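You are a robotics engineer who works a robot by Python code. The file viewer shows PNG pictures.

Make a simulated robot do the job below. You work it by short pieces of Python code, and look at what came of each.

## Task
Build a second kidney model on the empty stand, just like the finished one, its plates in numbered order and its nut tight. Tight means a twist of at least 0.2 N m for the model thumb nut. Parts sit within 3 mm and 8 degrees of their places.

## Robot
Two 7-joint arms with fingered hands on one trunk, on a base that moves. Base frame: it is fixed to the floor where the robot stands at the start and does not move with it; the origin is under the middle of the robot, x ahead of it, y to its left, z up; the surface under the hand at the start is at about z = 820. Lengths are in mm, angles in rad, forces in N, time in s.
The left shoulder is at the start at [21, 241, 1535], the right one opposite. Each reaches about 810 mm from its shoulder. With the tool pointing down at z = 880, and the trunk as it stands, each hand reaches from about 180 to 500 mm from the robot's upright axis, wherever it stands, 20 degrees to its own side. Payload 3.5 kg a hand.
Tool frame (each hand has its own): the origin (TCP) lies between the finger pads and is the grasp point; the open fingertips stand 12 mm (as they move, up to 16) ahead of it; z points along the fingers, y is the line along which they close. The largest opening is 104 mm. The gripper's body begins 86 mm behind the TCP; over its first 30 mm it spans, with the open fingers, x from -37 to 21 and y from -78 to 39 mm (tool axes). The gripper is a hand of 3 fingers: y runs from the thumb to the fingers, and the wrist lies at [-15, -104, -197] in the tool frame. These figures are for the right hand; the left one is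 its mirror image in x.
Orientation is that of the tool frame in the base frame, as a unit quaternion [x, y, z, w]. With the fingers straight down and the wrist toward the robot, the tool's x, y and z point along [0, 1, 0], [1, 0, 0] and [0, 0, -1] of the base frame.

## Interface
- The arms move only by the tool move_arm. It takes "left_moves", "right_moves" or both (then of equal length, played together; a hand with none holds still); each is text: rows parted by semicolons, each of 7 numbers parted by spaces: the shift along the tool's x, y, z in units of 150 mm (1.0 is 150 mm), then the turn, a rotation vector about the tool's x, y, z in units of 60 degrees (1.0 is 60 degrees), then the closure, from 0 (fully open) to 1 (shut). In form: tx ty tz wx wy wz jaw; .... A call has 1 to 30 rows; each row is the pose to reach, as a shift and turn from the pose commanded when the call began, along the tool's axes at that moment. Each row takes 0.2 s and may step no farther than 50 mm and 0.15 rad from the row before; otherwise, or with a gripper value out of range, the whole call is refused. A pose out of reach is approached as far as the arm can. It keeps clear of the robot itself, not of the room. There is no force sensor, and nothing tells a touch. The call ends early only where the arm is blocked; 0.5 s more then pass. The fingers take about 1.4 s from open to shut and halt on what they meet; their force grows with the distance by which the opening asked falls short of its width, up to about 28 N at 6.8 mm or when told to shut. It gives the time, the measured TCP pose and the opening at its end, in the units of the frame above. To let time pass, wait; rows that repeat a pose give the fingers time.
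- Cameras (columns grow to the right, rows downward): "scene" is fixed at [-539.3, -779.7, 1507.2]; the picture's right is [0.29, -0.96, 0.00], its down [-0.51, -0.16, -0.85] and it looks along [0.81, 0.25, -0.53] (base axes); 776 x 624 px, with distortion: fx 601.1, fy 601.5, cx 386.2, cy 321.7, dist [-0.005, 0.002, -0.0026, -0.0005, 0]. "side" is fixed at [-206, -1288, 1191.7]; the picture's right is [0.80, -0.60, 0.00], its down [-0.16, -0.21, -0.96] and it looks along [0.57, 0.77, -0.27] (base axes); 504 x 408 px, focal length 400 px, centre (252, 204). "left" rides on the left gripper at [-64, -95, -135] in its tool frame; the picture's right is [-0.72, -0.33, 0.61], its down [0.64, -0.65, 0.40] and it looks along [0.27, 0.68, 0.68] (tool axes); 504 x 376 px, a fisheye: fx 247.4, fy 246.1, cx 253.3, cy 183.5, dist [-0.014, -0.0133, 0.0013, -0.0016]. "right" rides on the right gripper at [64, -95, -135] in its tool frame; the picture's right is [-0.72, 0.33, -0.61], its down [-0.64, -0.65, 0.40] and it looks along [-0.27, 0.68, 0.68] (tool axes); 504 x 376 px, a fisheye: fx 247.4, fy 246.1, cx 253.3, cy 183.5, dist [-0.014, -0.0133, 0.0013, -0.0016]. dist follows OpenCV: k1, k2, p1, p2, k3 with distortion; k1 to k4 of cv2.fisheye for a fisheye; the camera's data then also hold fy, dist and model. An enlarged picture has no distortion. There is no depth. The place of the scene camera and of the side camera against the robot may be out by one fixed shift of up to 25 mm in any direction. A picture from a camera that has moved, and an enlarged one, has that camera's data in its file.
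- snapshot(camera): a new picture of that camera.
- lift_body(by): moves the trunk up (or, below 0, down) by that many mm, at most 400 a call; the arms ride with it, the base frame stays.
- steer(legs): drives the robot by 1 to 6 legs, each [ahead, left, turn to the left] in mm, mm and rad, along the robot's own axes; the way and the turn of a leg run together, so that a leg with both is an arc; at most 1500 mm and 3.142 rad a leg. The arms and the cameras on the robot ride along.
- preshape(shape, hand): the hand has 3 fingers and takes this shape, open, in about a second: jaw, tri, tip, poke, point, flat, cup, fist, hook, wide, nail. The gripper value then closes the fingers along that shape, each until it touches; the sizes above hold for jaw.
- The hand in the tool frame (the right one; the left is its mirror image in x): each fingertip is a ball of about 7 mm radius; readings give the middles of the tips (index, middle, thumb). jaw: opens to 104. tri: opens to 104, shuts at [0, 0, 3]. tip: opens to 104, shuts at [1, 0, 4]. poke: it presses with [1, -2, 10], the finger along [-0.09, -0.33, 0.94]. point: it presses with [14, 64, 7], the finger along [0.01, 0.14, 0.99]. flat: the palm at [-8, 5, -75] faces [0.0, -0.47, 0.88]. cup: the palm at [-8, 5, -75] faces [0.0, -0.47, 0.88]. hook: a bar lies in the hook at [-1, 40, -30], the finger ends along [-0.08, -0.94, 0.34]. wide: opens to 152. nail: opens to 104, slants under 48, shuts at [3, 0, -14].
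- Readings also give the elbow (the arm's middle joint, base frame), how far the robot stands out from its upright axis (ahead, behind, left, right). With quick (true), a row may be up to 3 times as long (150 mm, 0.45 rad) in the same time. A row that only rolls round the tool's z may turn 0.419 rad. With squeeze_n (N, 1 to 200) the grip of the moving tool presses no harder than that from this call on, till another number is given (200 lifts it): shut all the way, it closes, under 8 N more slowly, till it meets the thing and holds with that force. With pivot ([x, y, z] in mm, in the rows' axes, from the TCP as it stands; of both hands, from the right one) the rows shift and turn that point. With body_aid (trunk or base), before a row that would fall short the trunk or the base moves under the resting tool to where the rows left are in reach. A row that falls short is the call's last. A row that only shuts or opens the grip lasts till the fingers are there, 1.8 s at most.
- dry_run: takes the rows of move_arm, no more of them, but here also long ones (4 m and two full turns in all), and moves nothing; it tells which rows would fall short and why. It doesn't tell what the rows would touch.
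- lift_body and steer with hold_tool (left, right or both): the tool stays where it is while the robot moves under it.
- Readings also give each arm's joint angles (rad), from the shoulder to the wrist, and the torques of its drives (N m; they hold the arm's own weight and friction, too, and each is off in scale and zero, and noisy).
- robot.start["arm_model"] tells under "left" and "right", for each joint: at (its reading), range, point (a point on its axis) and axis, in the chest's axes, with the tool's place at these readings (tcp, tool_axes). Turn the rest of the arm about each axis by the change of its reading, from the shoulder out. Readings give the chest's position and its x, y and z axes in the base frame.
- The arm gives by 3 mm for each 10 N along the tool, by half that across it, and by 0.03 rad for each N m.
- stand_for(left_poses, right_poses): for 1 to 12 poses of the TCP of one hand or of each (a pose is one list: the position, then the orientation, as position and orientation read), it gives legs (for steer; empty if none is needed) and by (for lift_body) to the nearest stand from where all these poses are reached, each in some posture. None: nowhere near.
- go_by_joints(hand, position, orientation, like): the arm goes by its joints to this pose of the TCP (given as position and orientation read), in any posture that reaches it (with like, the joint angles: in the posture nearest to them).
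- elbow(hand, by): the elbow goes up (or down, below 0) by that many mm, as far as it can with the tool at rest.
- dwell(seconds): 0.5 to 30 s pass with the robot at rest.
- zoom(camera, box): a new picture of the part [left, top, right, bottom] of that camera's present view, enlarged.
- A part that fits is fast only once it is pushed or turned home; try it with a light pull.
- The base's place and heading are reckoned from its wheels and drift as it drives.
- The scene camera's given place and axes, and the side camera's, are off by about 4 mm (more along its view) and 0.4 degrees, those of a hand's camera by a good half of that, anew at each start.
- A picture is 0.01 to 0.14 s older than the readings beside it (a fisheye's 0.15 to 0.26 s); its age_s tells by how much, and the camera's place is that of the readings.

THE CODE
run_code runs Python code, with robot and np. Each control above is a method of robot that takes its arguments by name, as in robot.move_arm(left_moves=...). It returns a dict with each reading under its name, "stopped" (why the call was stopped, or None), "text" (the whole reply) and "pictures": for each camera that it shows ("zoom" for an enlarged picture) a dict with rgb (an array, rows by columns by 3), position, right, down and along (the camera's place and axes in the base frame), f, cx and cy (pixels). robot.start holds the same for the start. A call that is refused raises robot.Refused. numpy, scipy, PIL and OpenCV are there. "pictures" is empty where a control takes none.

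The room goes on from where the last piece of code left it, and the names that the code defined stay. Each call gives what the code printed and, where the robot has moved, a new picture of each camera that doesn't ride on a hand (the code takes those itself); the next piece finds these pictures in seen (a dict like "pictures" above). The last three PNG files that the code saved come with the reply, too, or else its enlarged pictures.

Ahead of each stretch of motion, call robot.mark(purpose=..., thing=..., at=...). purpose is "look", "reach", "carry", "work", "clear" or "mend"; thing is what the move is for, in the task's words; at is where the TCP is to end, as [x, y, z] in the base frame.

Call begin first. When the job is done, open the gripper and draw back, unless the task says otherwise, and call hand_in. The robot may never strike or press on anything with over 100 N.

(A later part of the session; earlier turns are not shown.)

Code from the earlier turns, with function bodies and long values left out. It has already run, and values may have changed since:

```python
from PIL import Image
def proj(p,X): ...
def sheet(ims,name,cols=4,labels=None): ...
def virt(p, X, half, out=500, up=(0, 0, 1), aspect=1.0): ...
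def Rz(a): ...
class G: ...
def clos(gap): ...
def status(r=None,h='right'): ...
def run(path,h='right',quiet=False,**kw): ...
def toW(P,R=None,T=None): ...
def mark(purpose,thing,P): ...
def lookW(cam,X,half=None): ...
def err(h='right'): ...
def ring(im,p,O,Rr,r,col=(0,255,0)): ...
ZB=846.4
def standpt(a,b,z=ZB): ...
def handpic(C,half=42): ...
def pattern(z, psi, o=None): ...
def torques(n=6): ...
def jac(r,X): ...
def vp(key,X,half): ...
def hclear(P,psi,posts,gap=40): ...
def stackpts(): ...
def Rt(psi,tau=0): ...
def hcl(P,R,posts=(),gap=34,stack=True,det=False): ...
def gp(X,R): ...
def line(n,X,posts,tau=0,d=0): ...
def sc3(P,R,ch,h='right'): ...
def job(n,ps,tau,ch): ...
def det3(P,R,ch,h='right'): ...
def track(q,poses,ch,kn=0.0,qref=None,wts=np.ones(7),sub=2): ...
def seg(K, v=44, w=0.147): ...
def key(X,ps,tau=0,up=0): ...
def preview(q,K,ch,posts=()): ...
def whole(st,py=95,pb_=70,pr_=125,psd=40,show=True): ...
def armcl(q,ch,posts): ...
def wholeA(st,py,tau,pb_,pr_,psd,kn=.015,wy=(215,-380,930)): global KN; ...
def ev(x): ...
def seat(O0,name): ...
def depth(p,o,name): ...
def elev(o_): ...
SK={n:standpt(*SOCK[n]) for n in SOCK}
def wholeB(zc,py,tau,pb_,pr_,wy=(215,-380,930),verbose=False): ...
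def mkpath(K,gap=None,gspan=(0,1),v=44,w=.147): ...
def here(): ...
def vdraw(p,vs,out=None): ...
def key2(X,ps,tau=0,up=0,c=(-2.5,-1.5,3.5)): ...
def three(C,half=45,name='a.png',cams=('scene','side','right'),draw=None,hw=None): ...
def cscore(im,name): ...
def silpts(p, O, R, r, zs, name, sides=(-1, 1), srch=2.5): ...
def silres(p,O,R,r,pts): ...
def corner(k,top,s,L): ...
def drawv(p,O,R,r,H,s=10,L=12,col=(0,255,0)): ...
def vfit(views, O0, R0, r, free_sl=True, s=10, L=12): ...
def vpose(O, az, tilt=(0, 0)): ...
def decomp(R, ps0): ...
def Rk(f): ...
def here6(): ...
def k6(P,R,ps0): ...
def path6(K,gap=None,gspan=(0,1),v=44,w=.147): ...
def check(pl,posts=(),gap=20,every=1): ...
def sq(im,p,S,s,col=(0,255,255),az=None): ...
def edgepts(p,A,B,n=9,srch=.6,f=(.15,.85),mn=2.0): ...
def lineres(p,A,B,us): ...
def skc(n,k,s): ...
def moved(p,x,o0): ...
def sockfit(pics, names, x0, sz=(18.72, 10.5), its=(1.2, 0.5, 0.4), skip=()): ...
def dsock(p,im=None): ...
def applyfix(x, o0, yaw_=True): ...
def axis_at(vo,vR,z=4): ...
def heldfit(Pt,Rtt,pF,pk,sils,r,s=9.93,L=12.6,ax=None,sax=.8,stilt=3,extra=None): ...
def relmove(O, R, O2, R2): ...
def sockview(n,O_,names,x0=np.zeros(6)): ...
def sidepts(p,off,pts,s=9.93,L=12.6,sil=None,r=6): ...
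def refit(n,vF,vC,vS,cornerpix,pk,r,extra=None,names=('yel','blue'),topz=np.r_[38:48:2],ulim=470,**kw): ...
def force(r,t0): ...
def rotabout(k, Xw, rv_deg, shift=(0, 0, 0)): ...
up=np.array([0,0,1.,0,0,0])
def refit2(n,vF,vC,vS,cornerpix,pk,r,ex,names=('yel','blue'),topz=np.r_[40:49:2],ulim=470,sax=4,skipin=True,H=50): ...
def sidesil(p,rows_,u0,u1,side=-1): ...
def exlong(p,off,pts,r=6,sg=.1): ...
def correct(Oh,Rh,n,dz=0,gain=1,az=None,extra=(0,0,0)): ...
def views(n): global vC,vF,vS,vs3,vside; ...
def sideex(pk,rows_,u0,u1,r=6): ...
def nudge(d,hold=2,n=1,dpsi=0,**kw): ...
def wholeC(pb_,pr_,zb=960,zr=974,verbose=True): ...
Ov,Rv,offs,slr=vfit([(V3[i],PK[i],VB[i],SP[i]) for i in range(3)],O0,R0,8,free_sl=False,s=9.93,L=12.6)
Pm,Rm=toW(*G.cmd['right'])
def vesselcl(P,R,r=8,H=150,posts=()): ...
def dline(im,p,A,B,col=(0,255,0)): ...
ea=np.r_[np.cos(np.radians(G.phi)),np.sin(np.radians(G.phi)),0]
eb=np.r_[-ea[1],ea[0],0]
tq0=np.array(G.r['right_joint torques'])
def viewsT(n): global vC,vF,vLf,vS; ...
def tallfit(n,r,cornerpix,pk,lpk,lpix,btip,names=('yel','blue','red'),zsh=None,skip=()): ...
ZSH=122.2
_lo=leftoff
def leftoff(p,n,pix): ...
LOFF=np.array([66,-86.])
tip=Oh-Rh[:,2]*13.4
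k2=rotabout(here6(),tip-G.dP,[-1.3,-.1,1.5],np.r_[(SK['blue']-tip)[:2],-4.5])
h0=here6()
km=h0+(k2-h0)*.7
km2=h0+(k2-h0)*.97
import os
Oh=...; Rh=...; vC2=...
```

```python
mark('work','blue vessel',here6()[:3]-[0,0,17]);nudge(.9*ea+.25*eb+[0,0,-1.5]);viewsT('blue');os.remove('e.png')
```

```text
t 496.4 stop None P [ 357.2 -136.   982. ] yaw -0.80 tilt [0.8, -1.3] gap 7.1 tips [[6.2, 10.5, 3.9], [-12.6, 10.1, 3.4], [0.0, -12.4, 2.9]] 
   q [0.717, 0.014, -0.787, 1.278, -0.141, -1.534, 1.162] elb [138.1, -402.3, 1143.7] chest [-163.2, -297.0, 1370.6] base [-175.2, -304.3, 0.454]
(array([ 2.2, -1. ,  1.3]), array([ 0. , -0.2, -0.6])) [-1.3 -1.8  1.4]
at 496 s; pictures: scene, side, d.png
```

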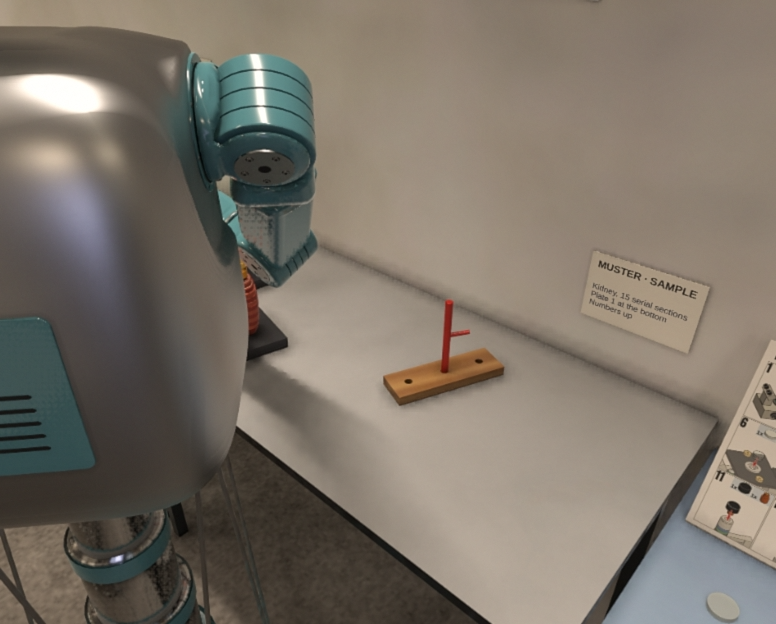

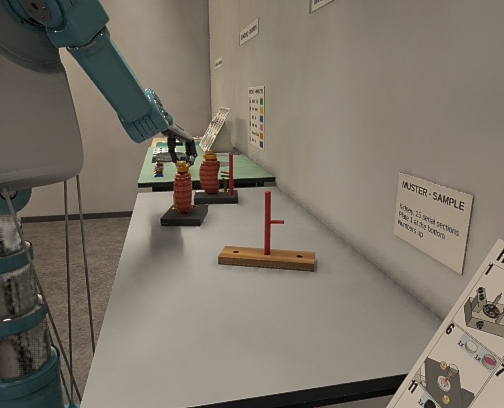

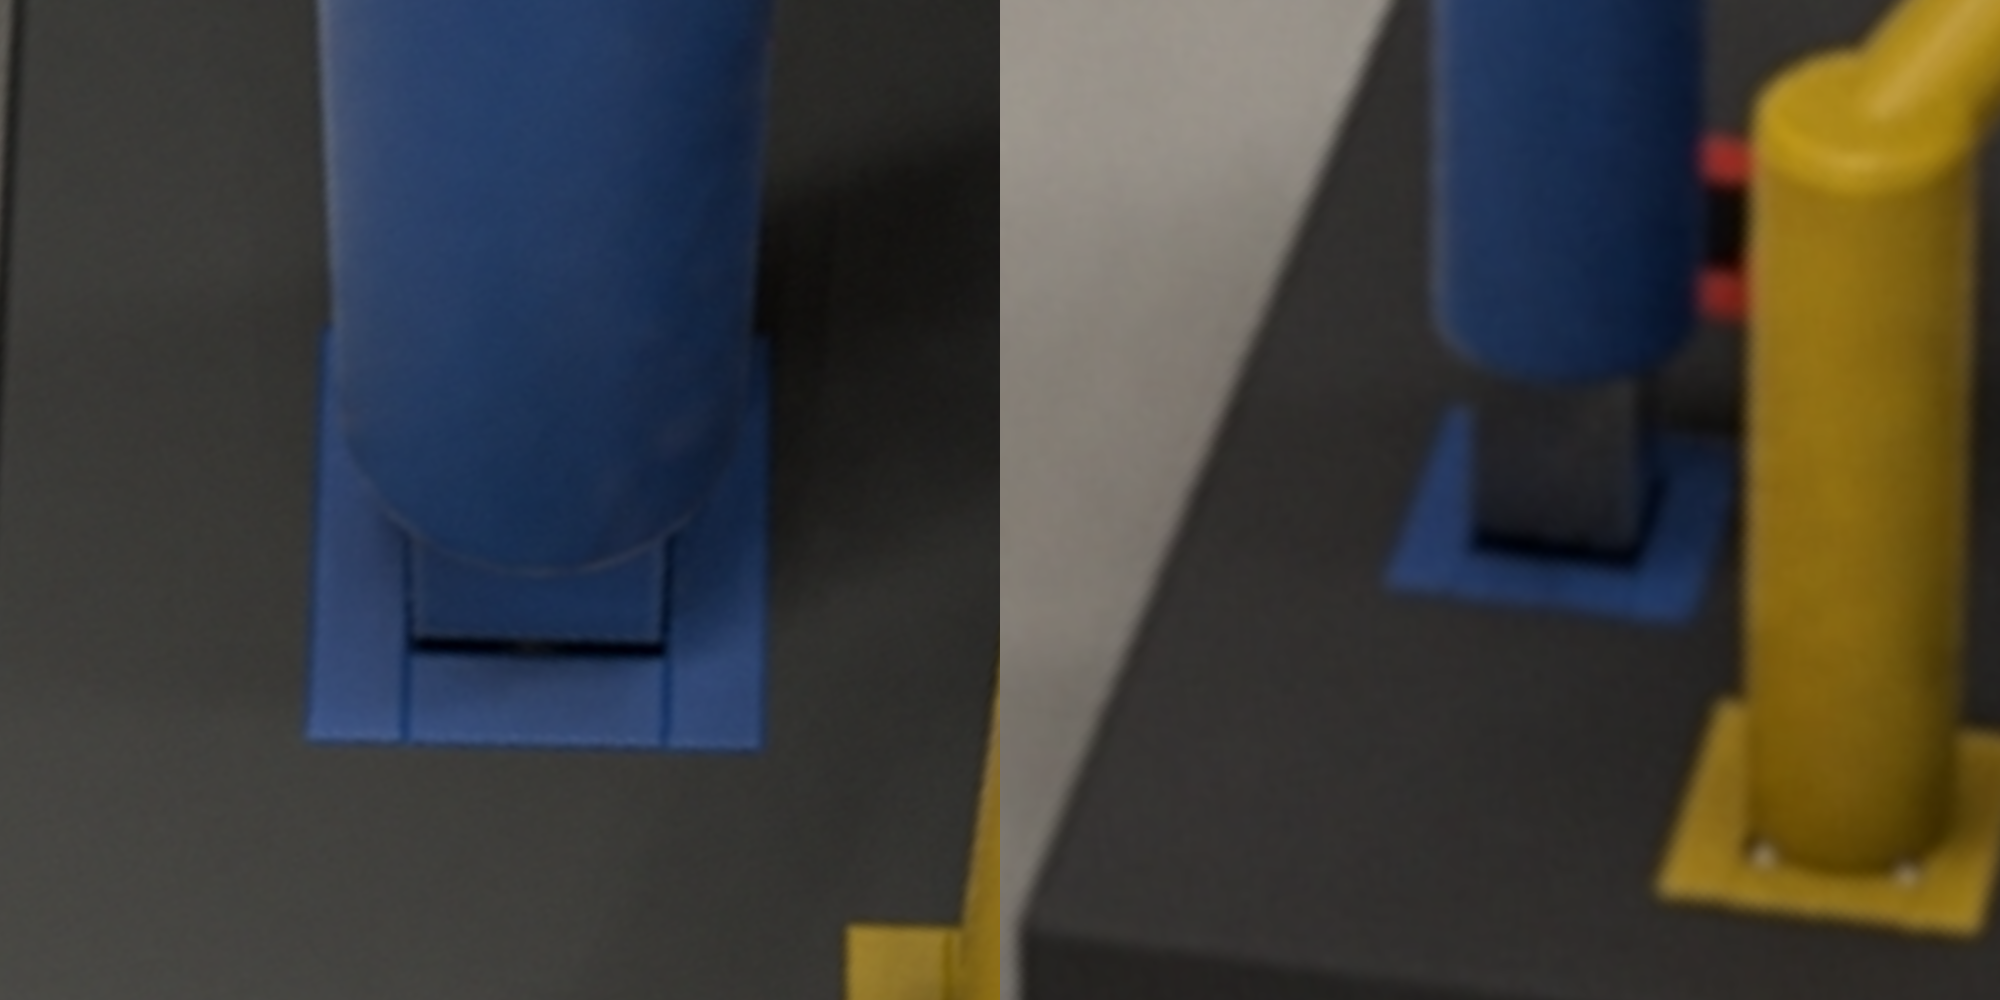

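```python
tq0=np.array(G.r['right_joint torques']);nudge([0,0,-5],n=2,hold=0);F=force(G.r,tq0)
if abs(F[2])<4.5: nudge([0,0,-10.5],n=3,hold=2)
viewsT('blue')
```

```text
t 497.3 stop None P [ 356.3 -137.5  976.5] yaw -0.80 tilt [0.96, -1.3] gap 4.9 tips [[5.6, 4.6, 2.3], [-10.9, 8.7, 4.2], [-0.4, -8.8, 2.2]] 
   q [0.714, 0.012, -0.787, 1.262, -0.147, -1.518, 1.168] elb [138.4, -401.9, 1146.8] chest [-163.2, -297.0, 1370.7] base [-175.2, -304.3, 0.454]
(array([ 1.3, -2.5,  0.8]), array([ 0. , -0.4, -0.6])) [-0.4  0.9 -1.2]
t 498.8 stop None P [ 358.8 -133.5  967.4] yaw -0.56 tilt [1.13, -1.14] gap 0.5 tips [[6.1, 4.5, 4.1], [-11.5, 5.8, 4.0], [1.7, -0.7, 0.1]] 
   q [0.709, 0.007, -0.791, 1.23, -0.154, -1.485, 1.176] elb [134.9, -398.4, 1149.5] chest [-163.0, -297.3, 1368.4] base [-175.1, -304.2, 0.454]
(array([3.8, 1.5, 2.2]), array([ 0.2, -0.5, -0.3])) [-2.8 -3.2 -2.5]
at 499 s; pictures: scene, side, d.png, e.png
```

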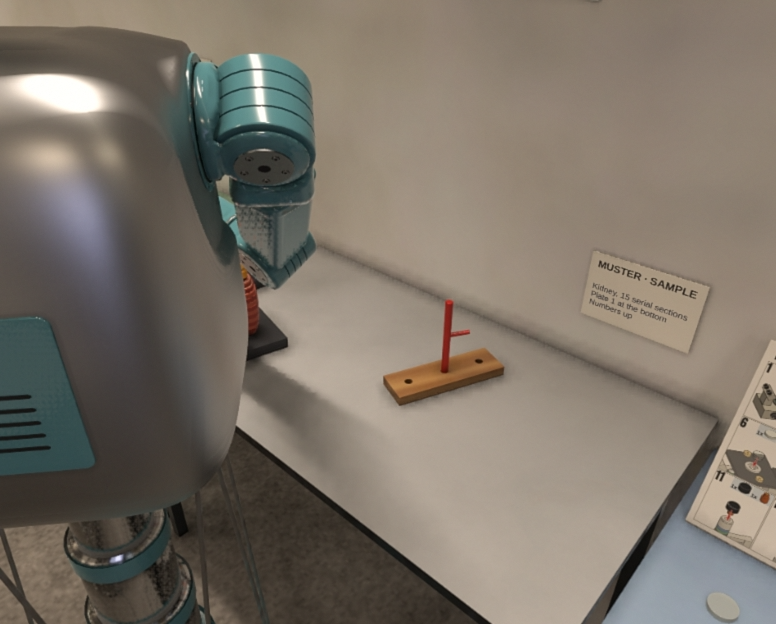

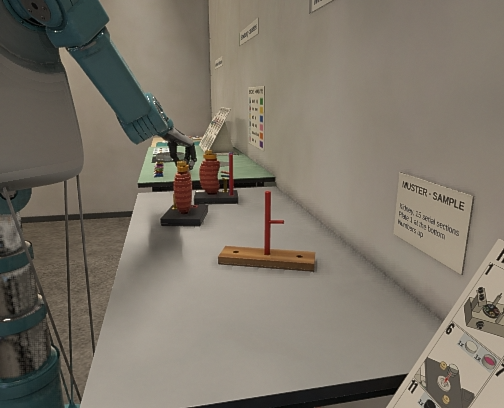

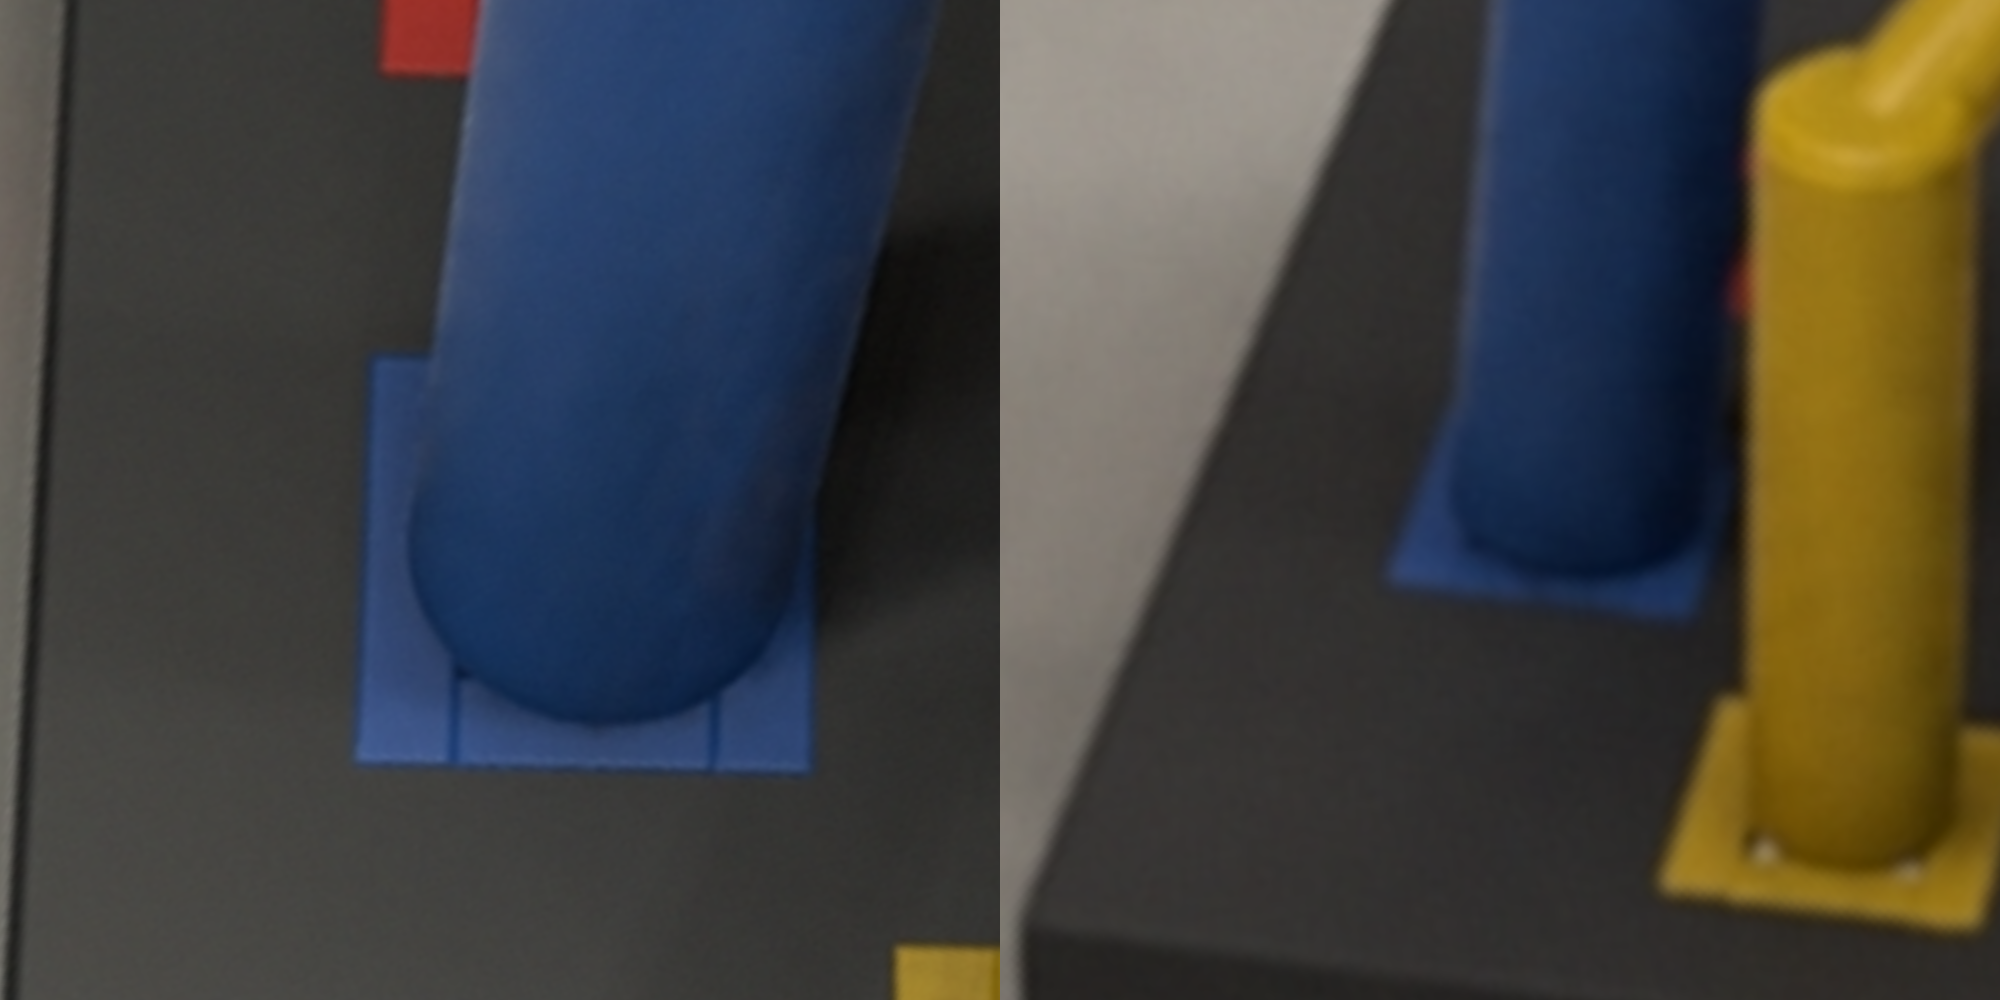

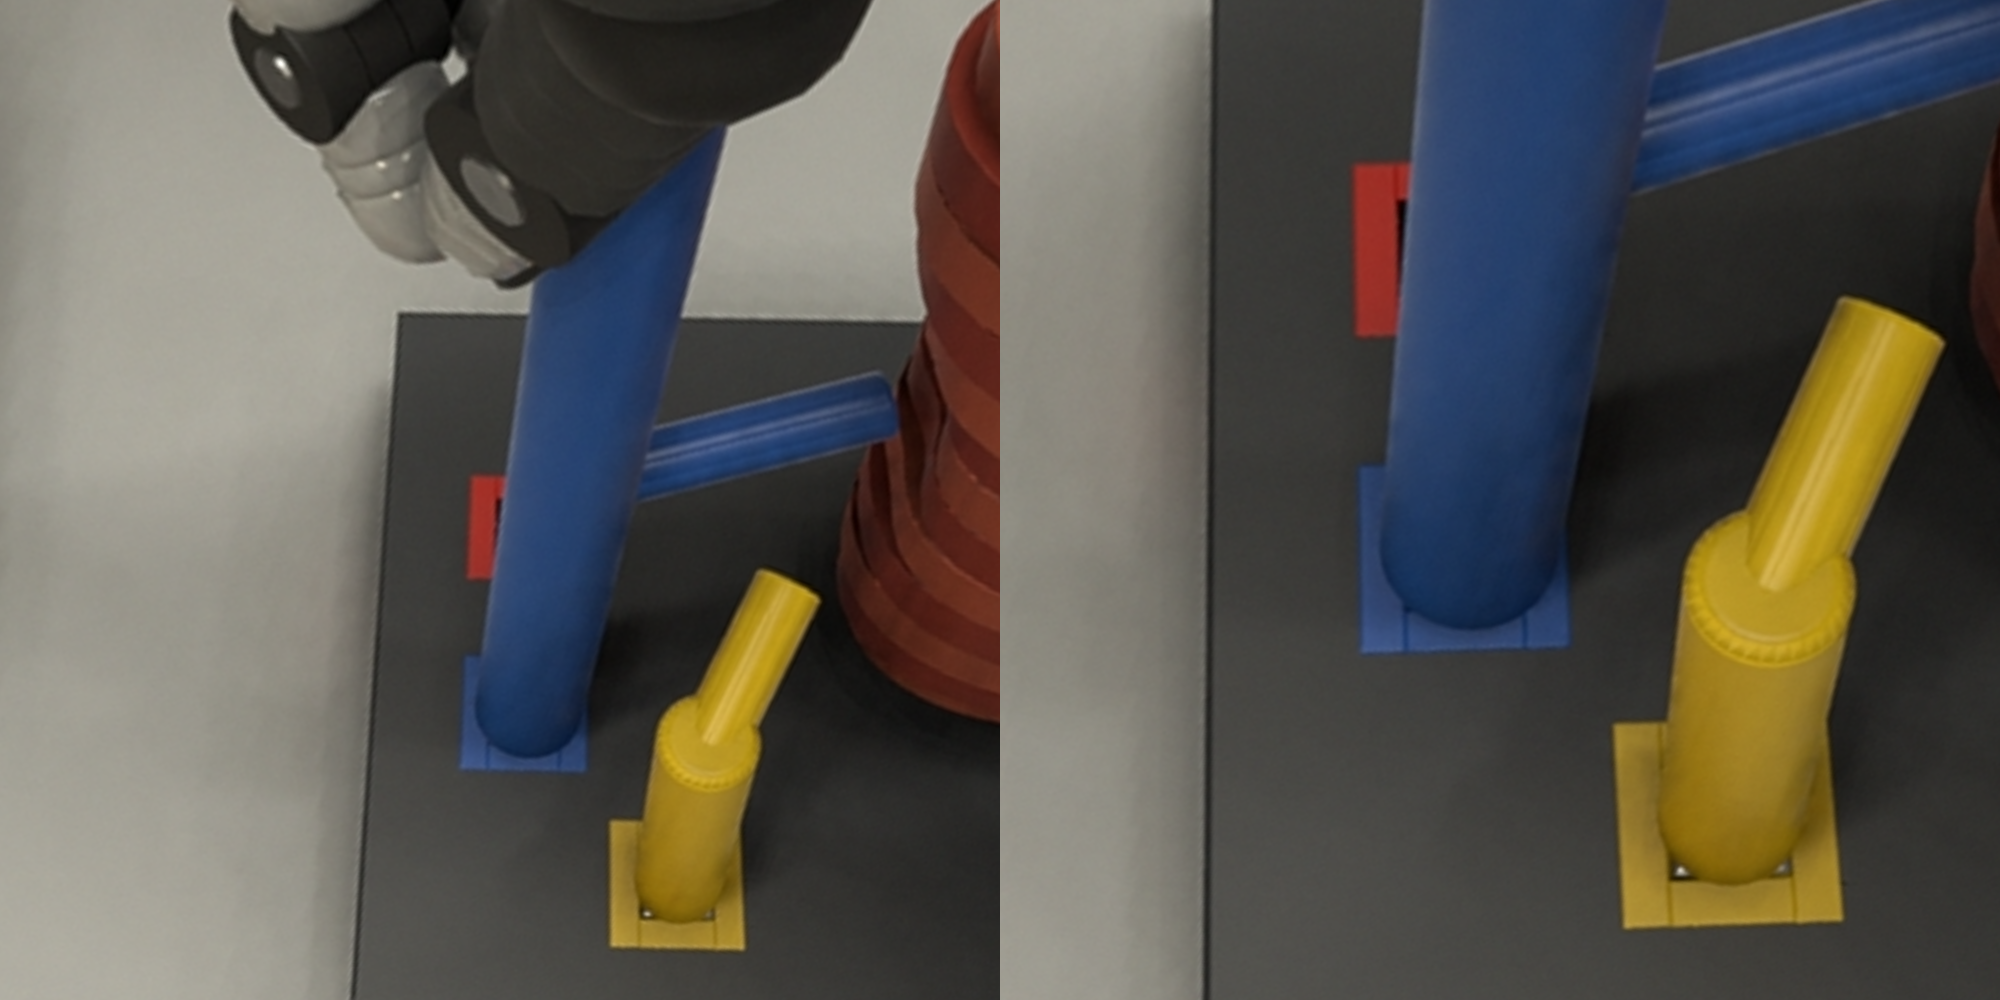

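```python
h0=here6();mark('mend','blue vessel',h0[:3])
run([(h0[:3].copy(),Rk(h0),clos(32),h0[3])]*2,quiet=True);status();print(err(),force(G.r,tq0));viewsT('blue')
X=standpt(45,10,925);vL=virt(lookW('left',X,62),X,95,1200);Image.fromarray(vL['rgb']).save('a.png')
```

```text
t 499.9 stop None P [ 357.1 -135.2  966. ] yaw -0.80 tilt [0.96, -1.3] gap 32.0 tips [[5.8, 22.7, 4.1], [-10.3, 23.1, 4.3], [-0.3, -23.9, 3.5]] 
   q [0.707, 0.009, -0.791, 1.234, -0.152, -1.489, 1.176] elb [136.6, -399.7, 1146.9] chest [-164.4, -298.6, 1370.3] base [-175.2, -304.3, 0.454]
(array([ 2.1, -0.2,  0.8]), array([ 0. , -0.4, -0.6])) [ 1.2  1.2 -2.5]
at 500 s; pictures: scene, side, d.png, e.png, a.png
```

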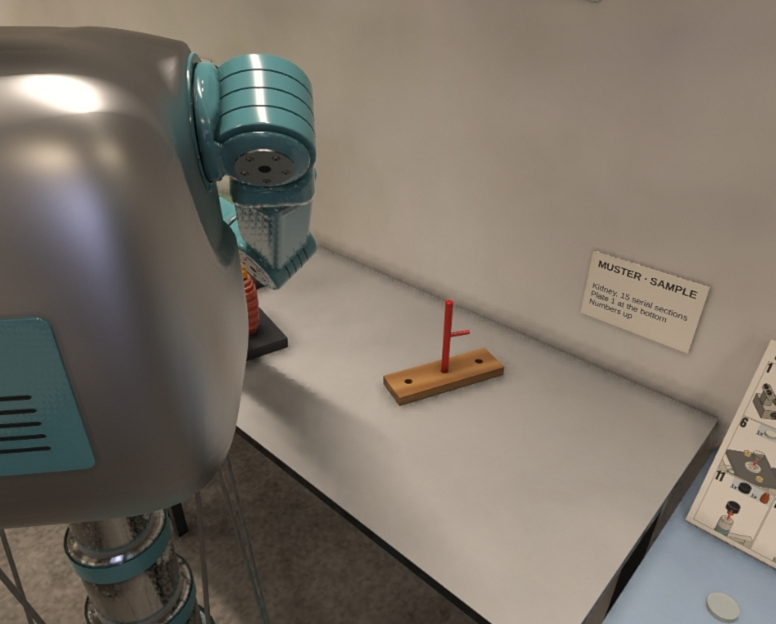

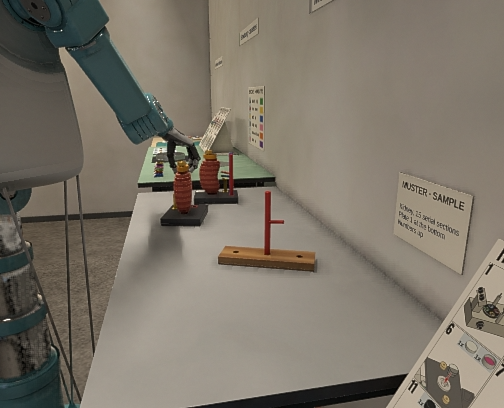

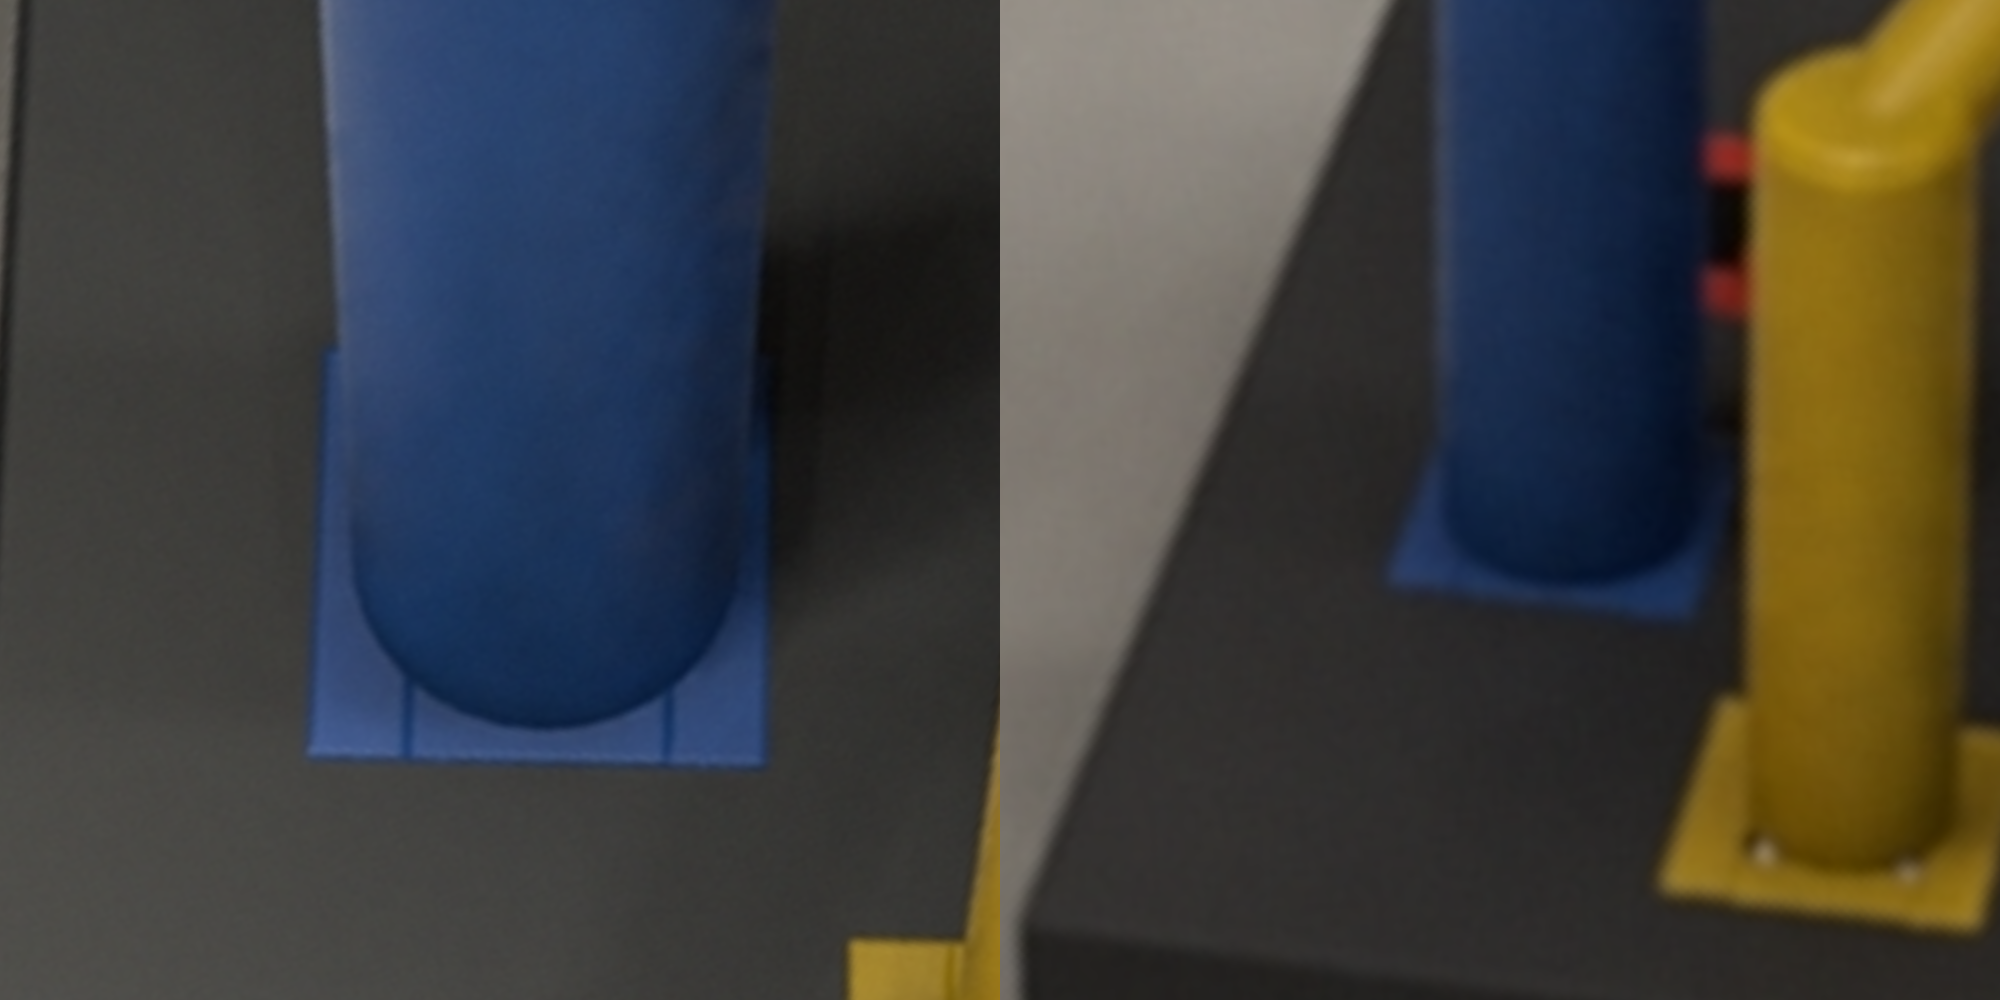

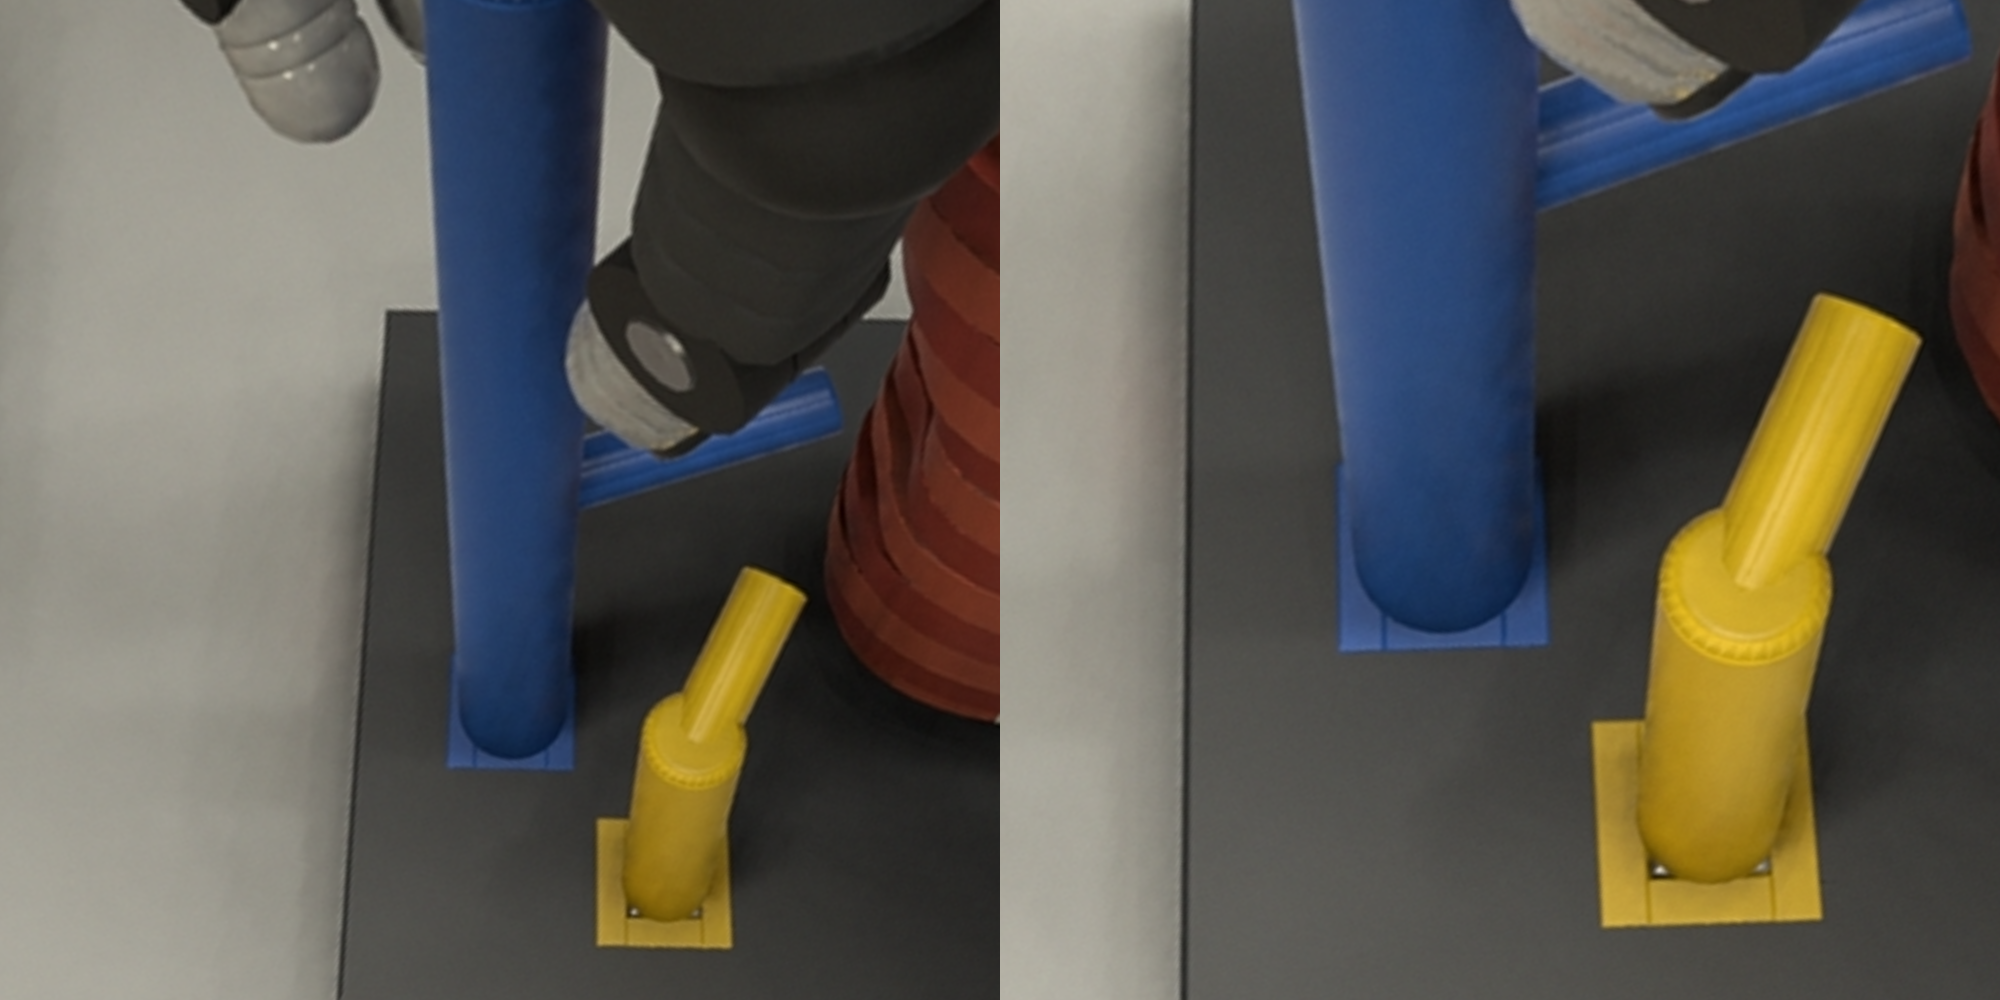

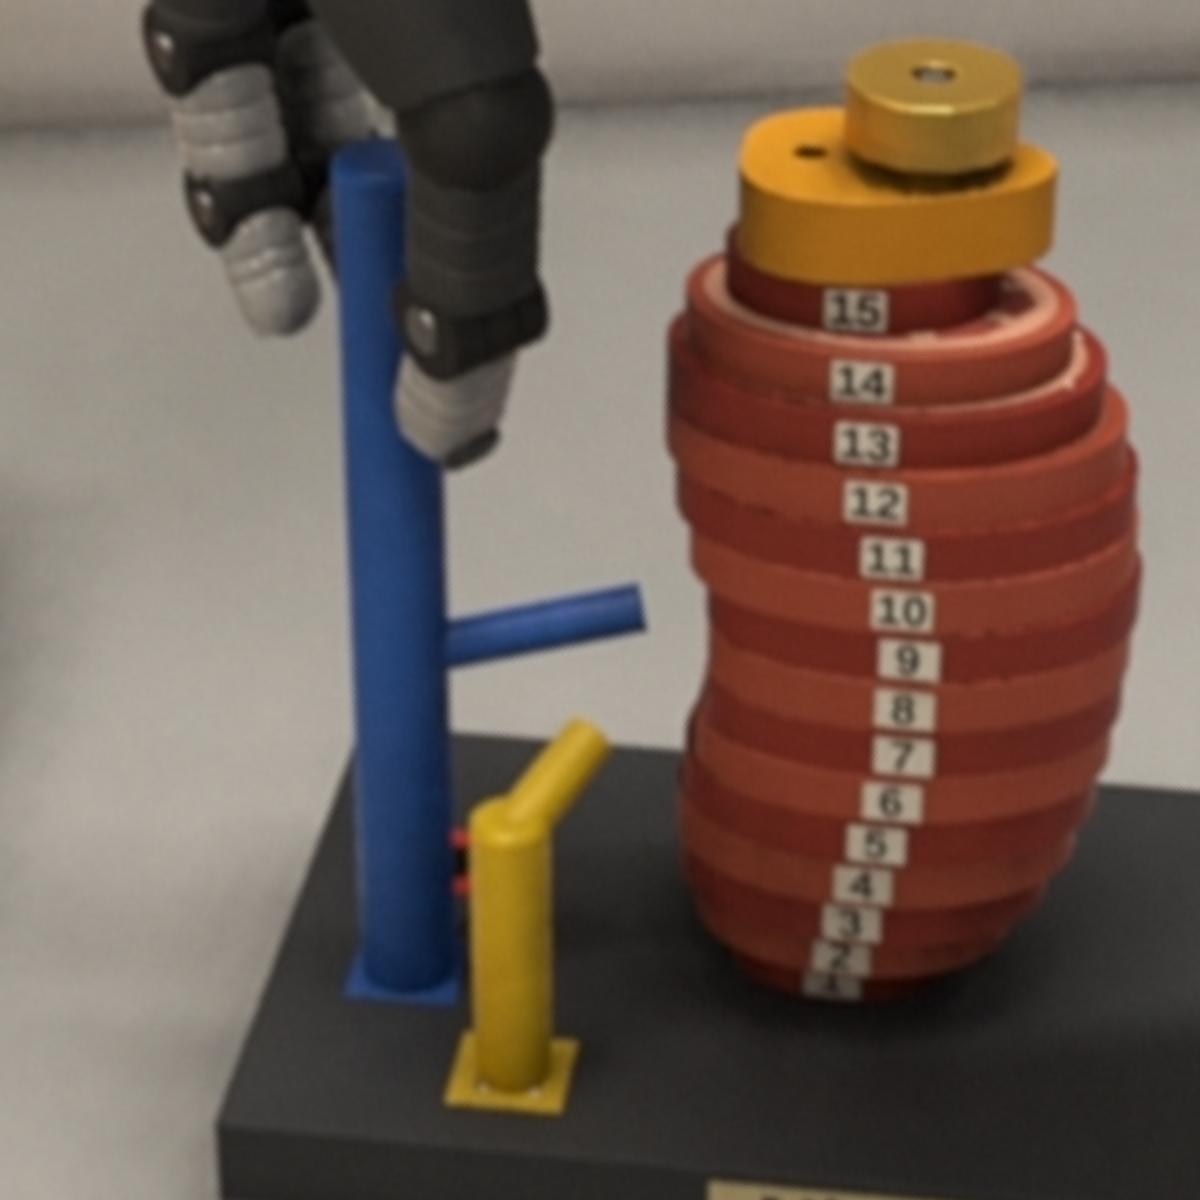

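```python
ph=handpic(np.array([-2.5,0,-25.]),70);vh=virt(ph,np.array([-2.5,0,-25.]),30,900,up=(0,0,-1));im=vh['rgb'].copy()
Pw,Rw=toW(*G.cmd['right'])
for off,col in (((0,0,0),(0,255,0)),((-.7,2.9,-.6),(0,255,255))):
    O=Rw.T@(np.r_[SK['blue'][:2],996.4]-Pw-off);print(O);ring(im,vh,O,Rw.T,8,col)
Image.fromarray(im).save('a.png')
```

```text
[ -1.1  -0.4 -28.9]
[ -4.    0.4 -29.4]
at 500 s; pictures: a.png
```

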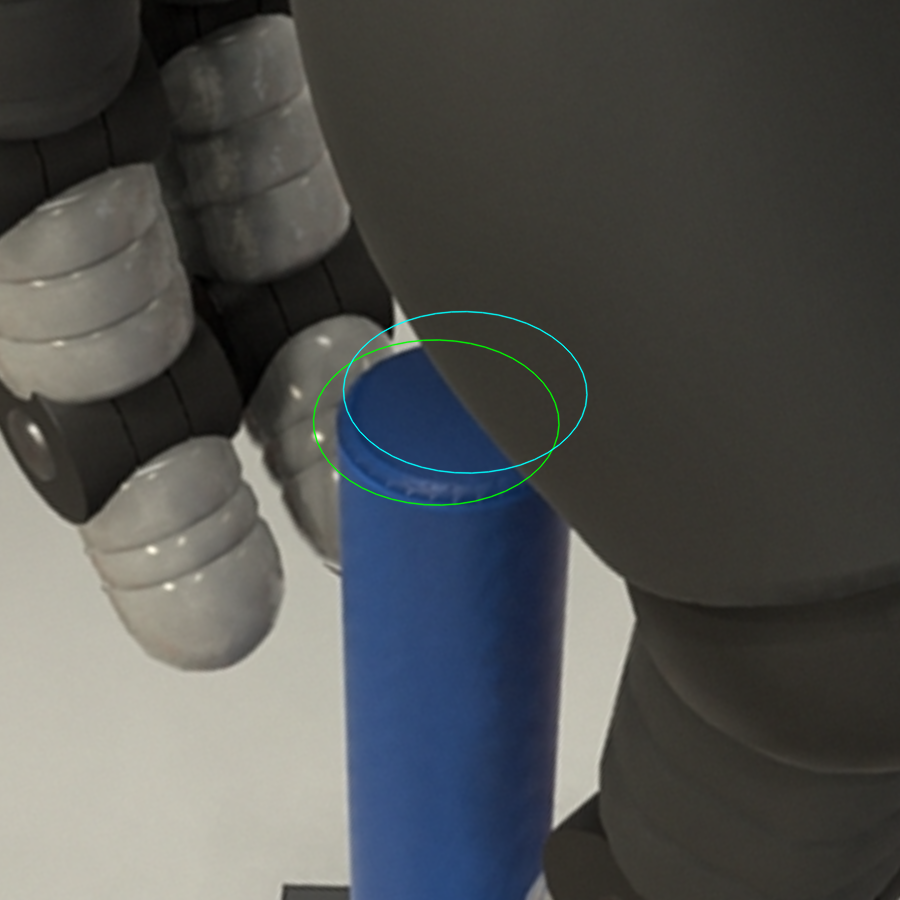

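```python
h0=here6();sh=np.r_[Rz(-G.T[3])@[-3,.4,0],0,0,0];hT=h0+sh;mark('work','blue vessel',(hT+28*up)[:3])
row=lambda k,j:(k[:3].copy(),Rk(k),j,k[3])
run([row(h0+sh*.5+18*up,clos(32)),row(hT+38*up,clos(30)),row(hT+45*up,clos(24)),row(hT+45*up,1.0),row(hT+41*up,1.0)],quiet=True,squeeze_n=20);status();tq0=np.array(G.r['right_joint torques'])
run([row(hT+z*up,1.0) for z in (37,34,31,28.5,28.5)],quiet=True);status();print(err(),force(G.r,tq0))
X=standpt(70,12,925);vL=virt(lookW('left',X,62),X,100,1000);X=np.r_[SK['blue'][:2],1000];vT=virt(lookW('right',X,80),X,35,1000);sheet([vL['rgb'],vT['rgb']],'a.png',2)
```

```text
t 502.6 stop None P [ 354.1 -134.6 1007.3] yaw -0.80 tilt [0.96, -1.3] gap 0.3 tips [[5.4, 3.4, 3.6], [-11.7, 0.4, 2.5], [-0.8, -3.0, 2.1]] 
   q [0.731, 0.01, -0.766, 1.344, -0.14, -1.609, 1.129] elb [140.8, -399.7, 1152.1] chest [-164.3, -298.4, 1370.2] base [-175.2, -304.3, 0.454]
t 503.8 stop None P [ 354.5 -133.7 1004.8] yaw -0.64 tilt [1.54, -0.74] gap 0.3 tips [[5.6, -0.5, 1.5], [-11.7, -0.7, 2.7], [-1.8, -0.1, -0.2]] 
   q [0.726, 0.007, -0.766, 1.332, -0.15, -1.585, 1.138] elb [140.2, -398.2, 1147.6] chest [-165.0, -298.0, 1370.0] base [-175.2, -304.3, 0.454]
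(array([ 2.5,  1. , 11.1]), array([ 0.6, -0.9, -0.4])) [  2.4   1.9 -18.1]
at 504 s; pictures: scene, side, a.png
```

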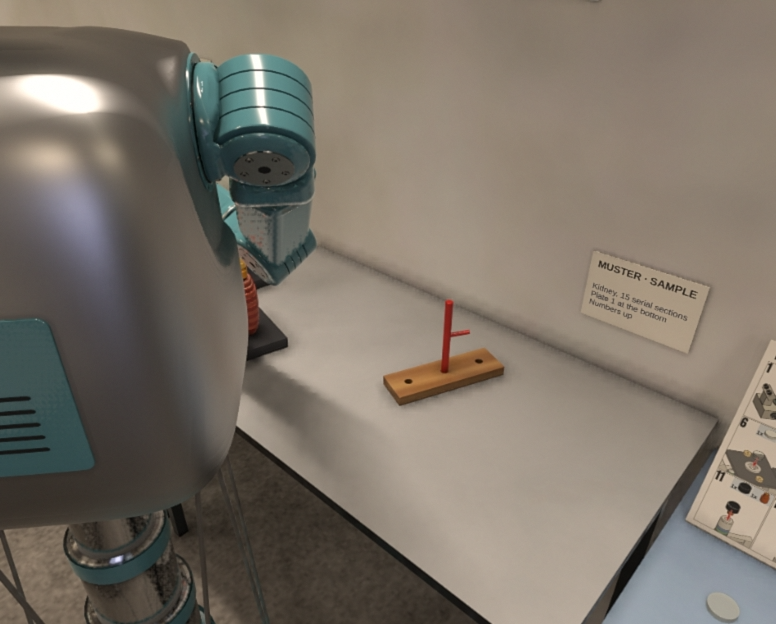

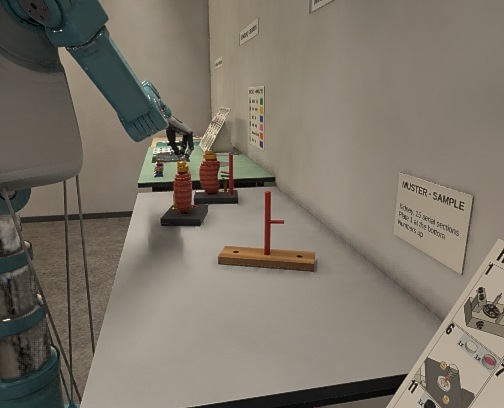

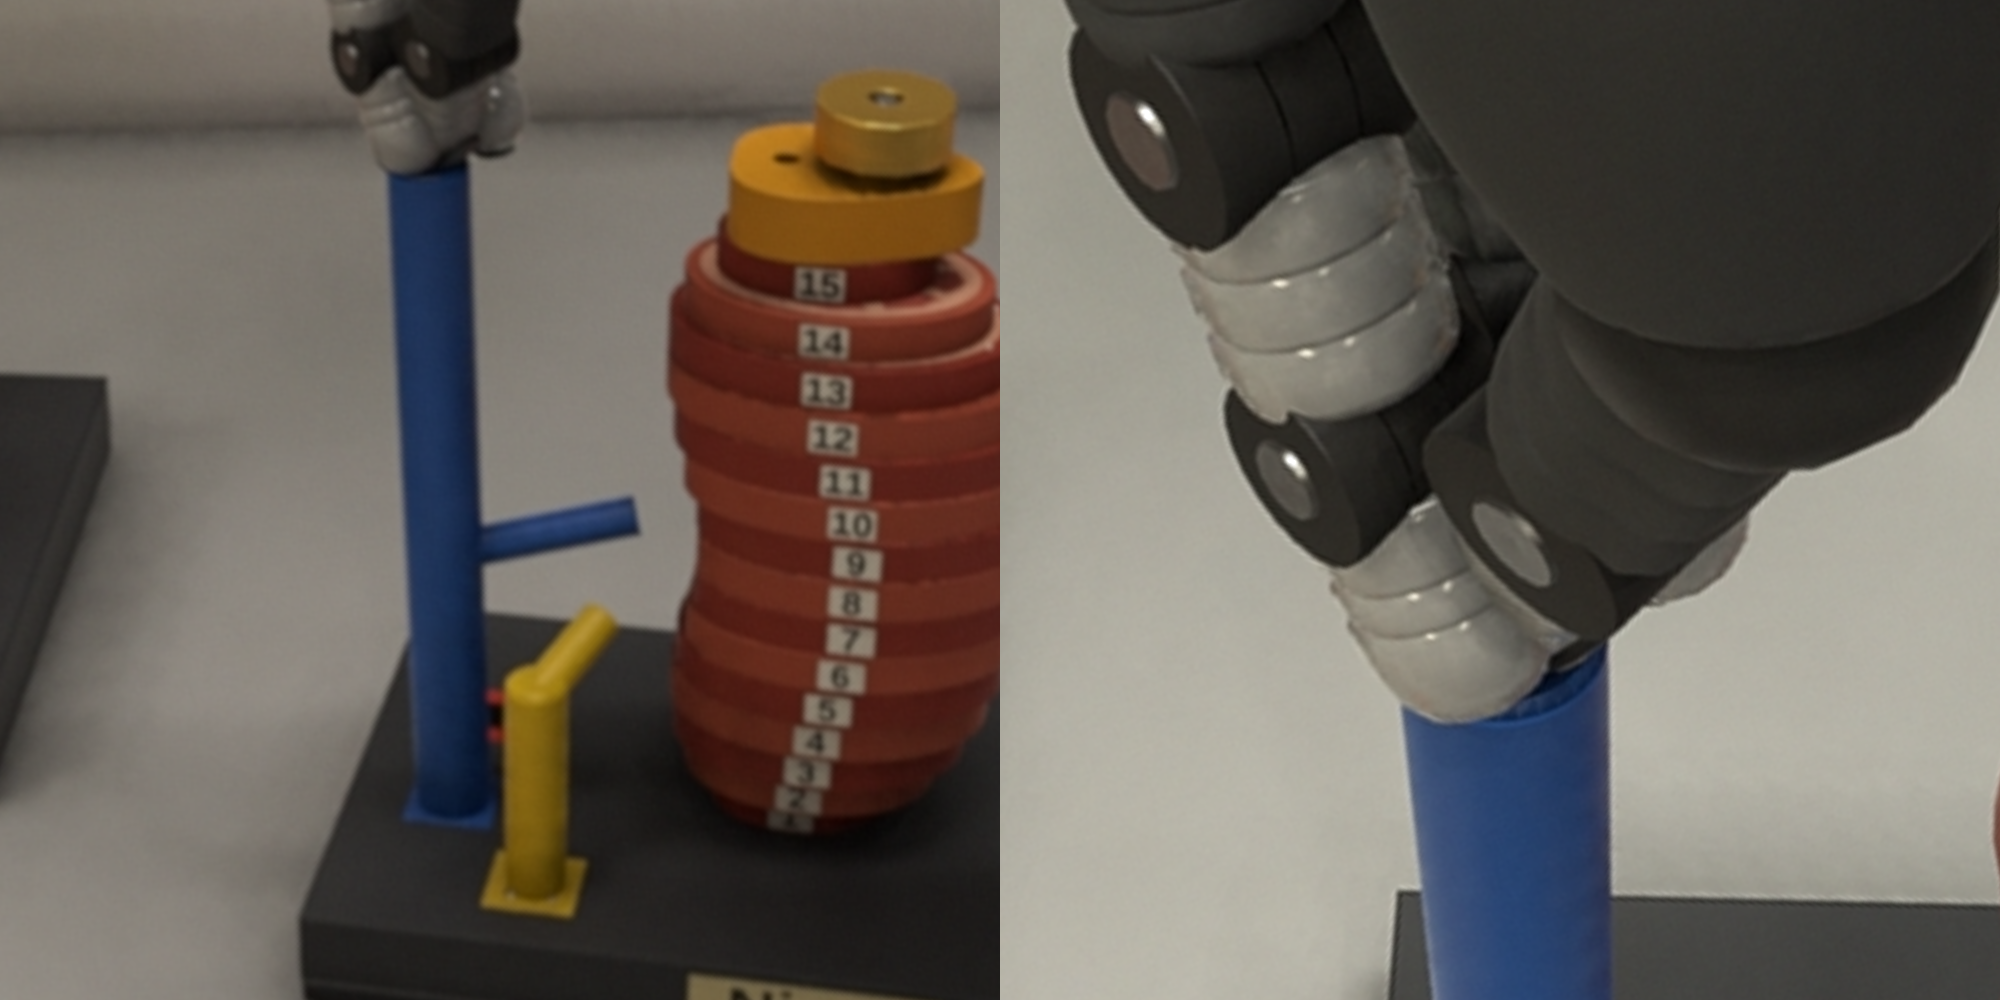

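```python
hG=h0+np.r_[Rz(-G.T[3])@[-2,-.5,0],0,0,0]+16*up
run([row(hT+38*up,1.0),row(hT+43*up,clos(10)),row(hT+43*up,clos(30)),row(hG+14*up,clos(30)),row(hG,clos(26))],quiet=True,squeeze_n=6)
run([row(hG,1.0)],quiet=True);status();tq0=np.array(G.r['right_joint torques'])
C=np.r_[SK['blue'][:2],ZB+7];a_=virt(lookW('left',C,42),C,22,900)
run([row(hG+z*up,1.0) for z in (2,4.5,4.5,4.5)],quiet=True);status();print(err(),force(G.r,tq0))
b_=virt(lookW('left',C,42),C,22,900);sheet([a_['rgb'],b_['rgb']],'a.png',2)
```

```text
t 507.3 stop None P [ 354.4 -138.1  981.9] yaw -0.80 tilt [0.96, -1.14] gap 10.3 tips [[6.3, 11.6, 3.3], [-10.9, 9.8, 3.4], [0.8, -10.4, 2.3]] 
   q [0.716, 0.019, -0.792, 1.288, -0.138, -1.539, 1.166] elb [136.9, -402.2, 1149.7] chest [-163.8, -297.6, 1369.8] base [-175.2, -304.3, 0.454]
t 509.2 stop None P [ 354.6 -137.7  986.3] yaw -0.80 tilt [0.96, -1.3] gap 1.9 tips [[5.5, 6.2, 3.1], [-10.8, 10.5, 3.2], [1.2, -6.9, 3.6]] 
   q [0.717, 0.019, -0.789, 1.299, -0.138, -1.552, 1.161] elb [136.8, -398.9, 1149.3] chest [-163.6, -297.6, 1369.8] base [-175.2, -304.3, 0.454]
(array([ 1.6, -2.2,  0.6]), array([ 0. , -0.4, -0.6])) [0.4 0.4 1.5]
at 509 s; pictures: scene, side, a.png
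```

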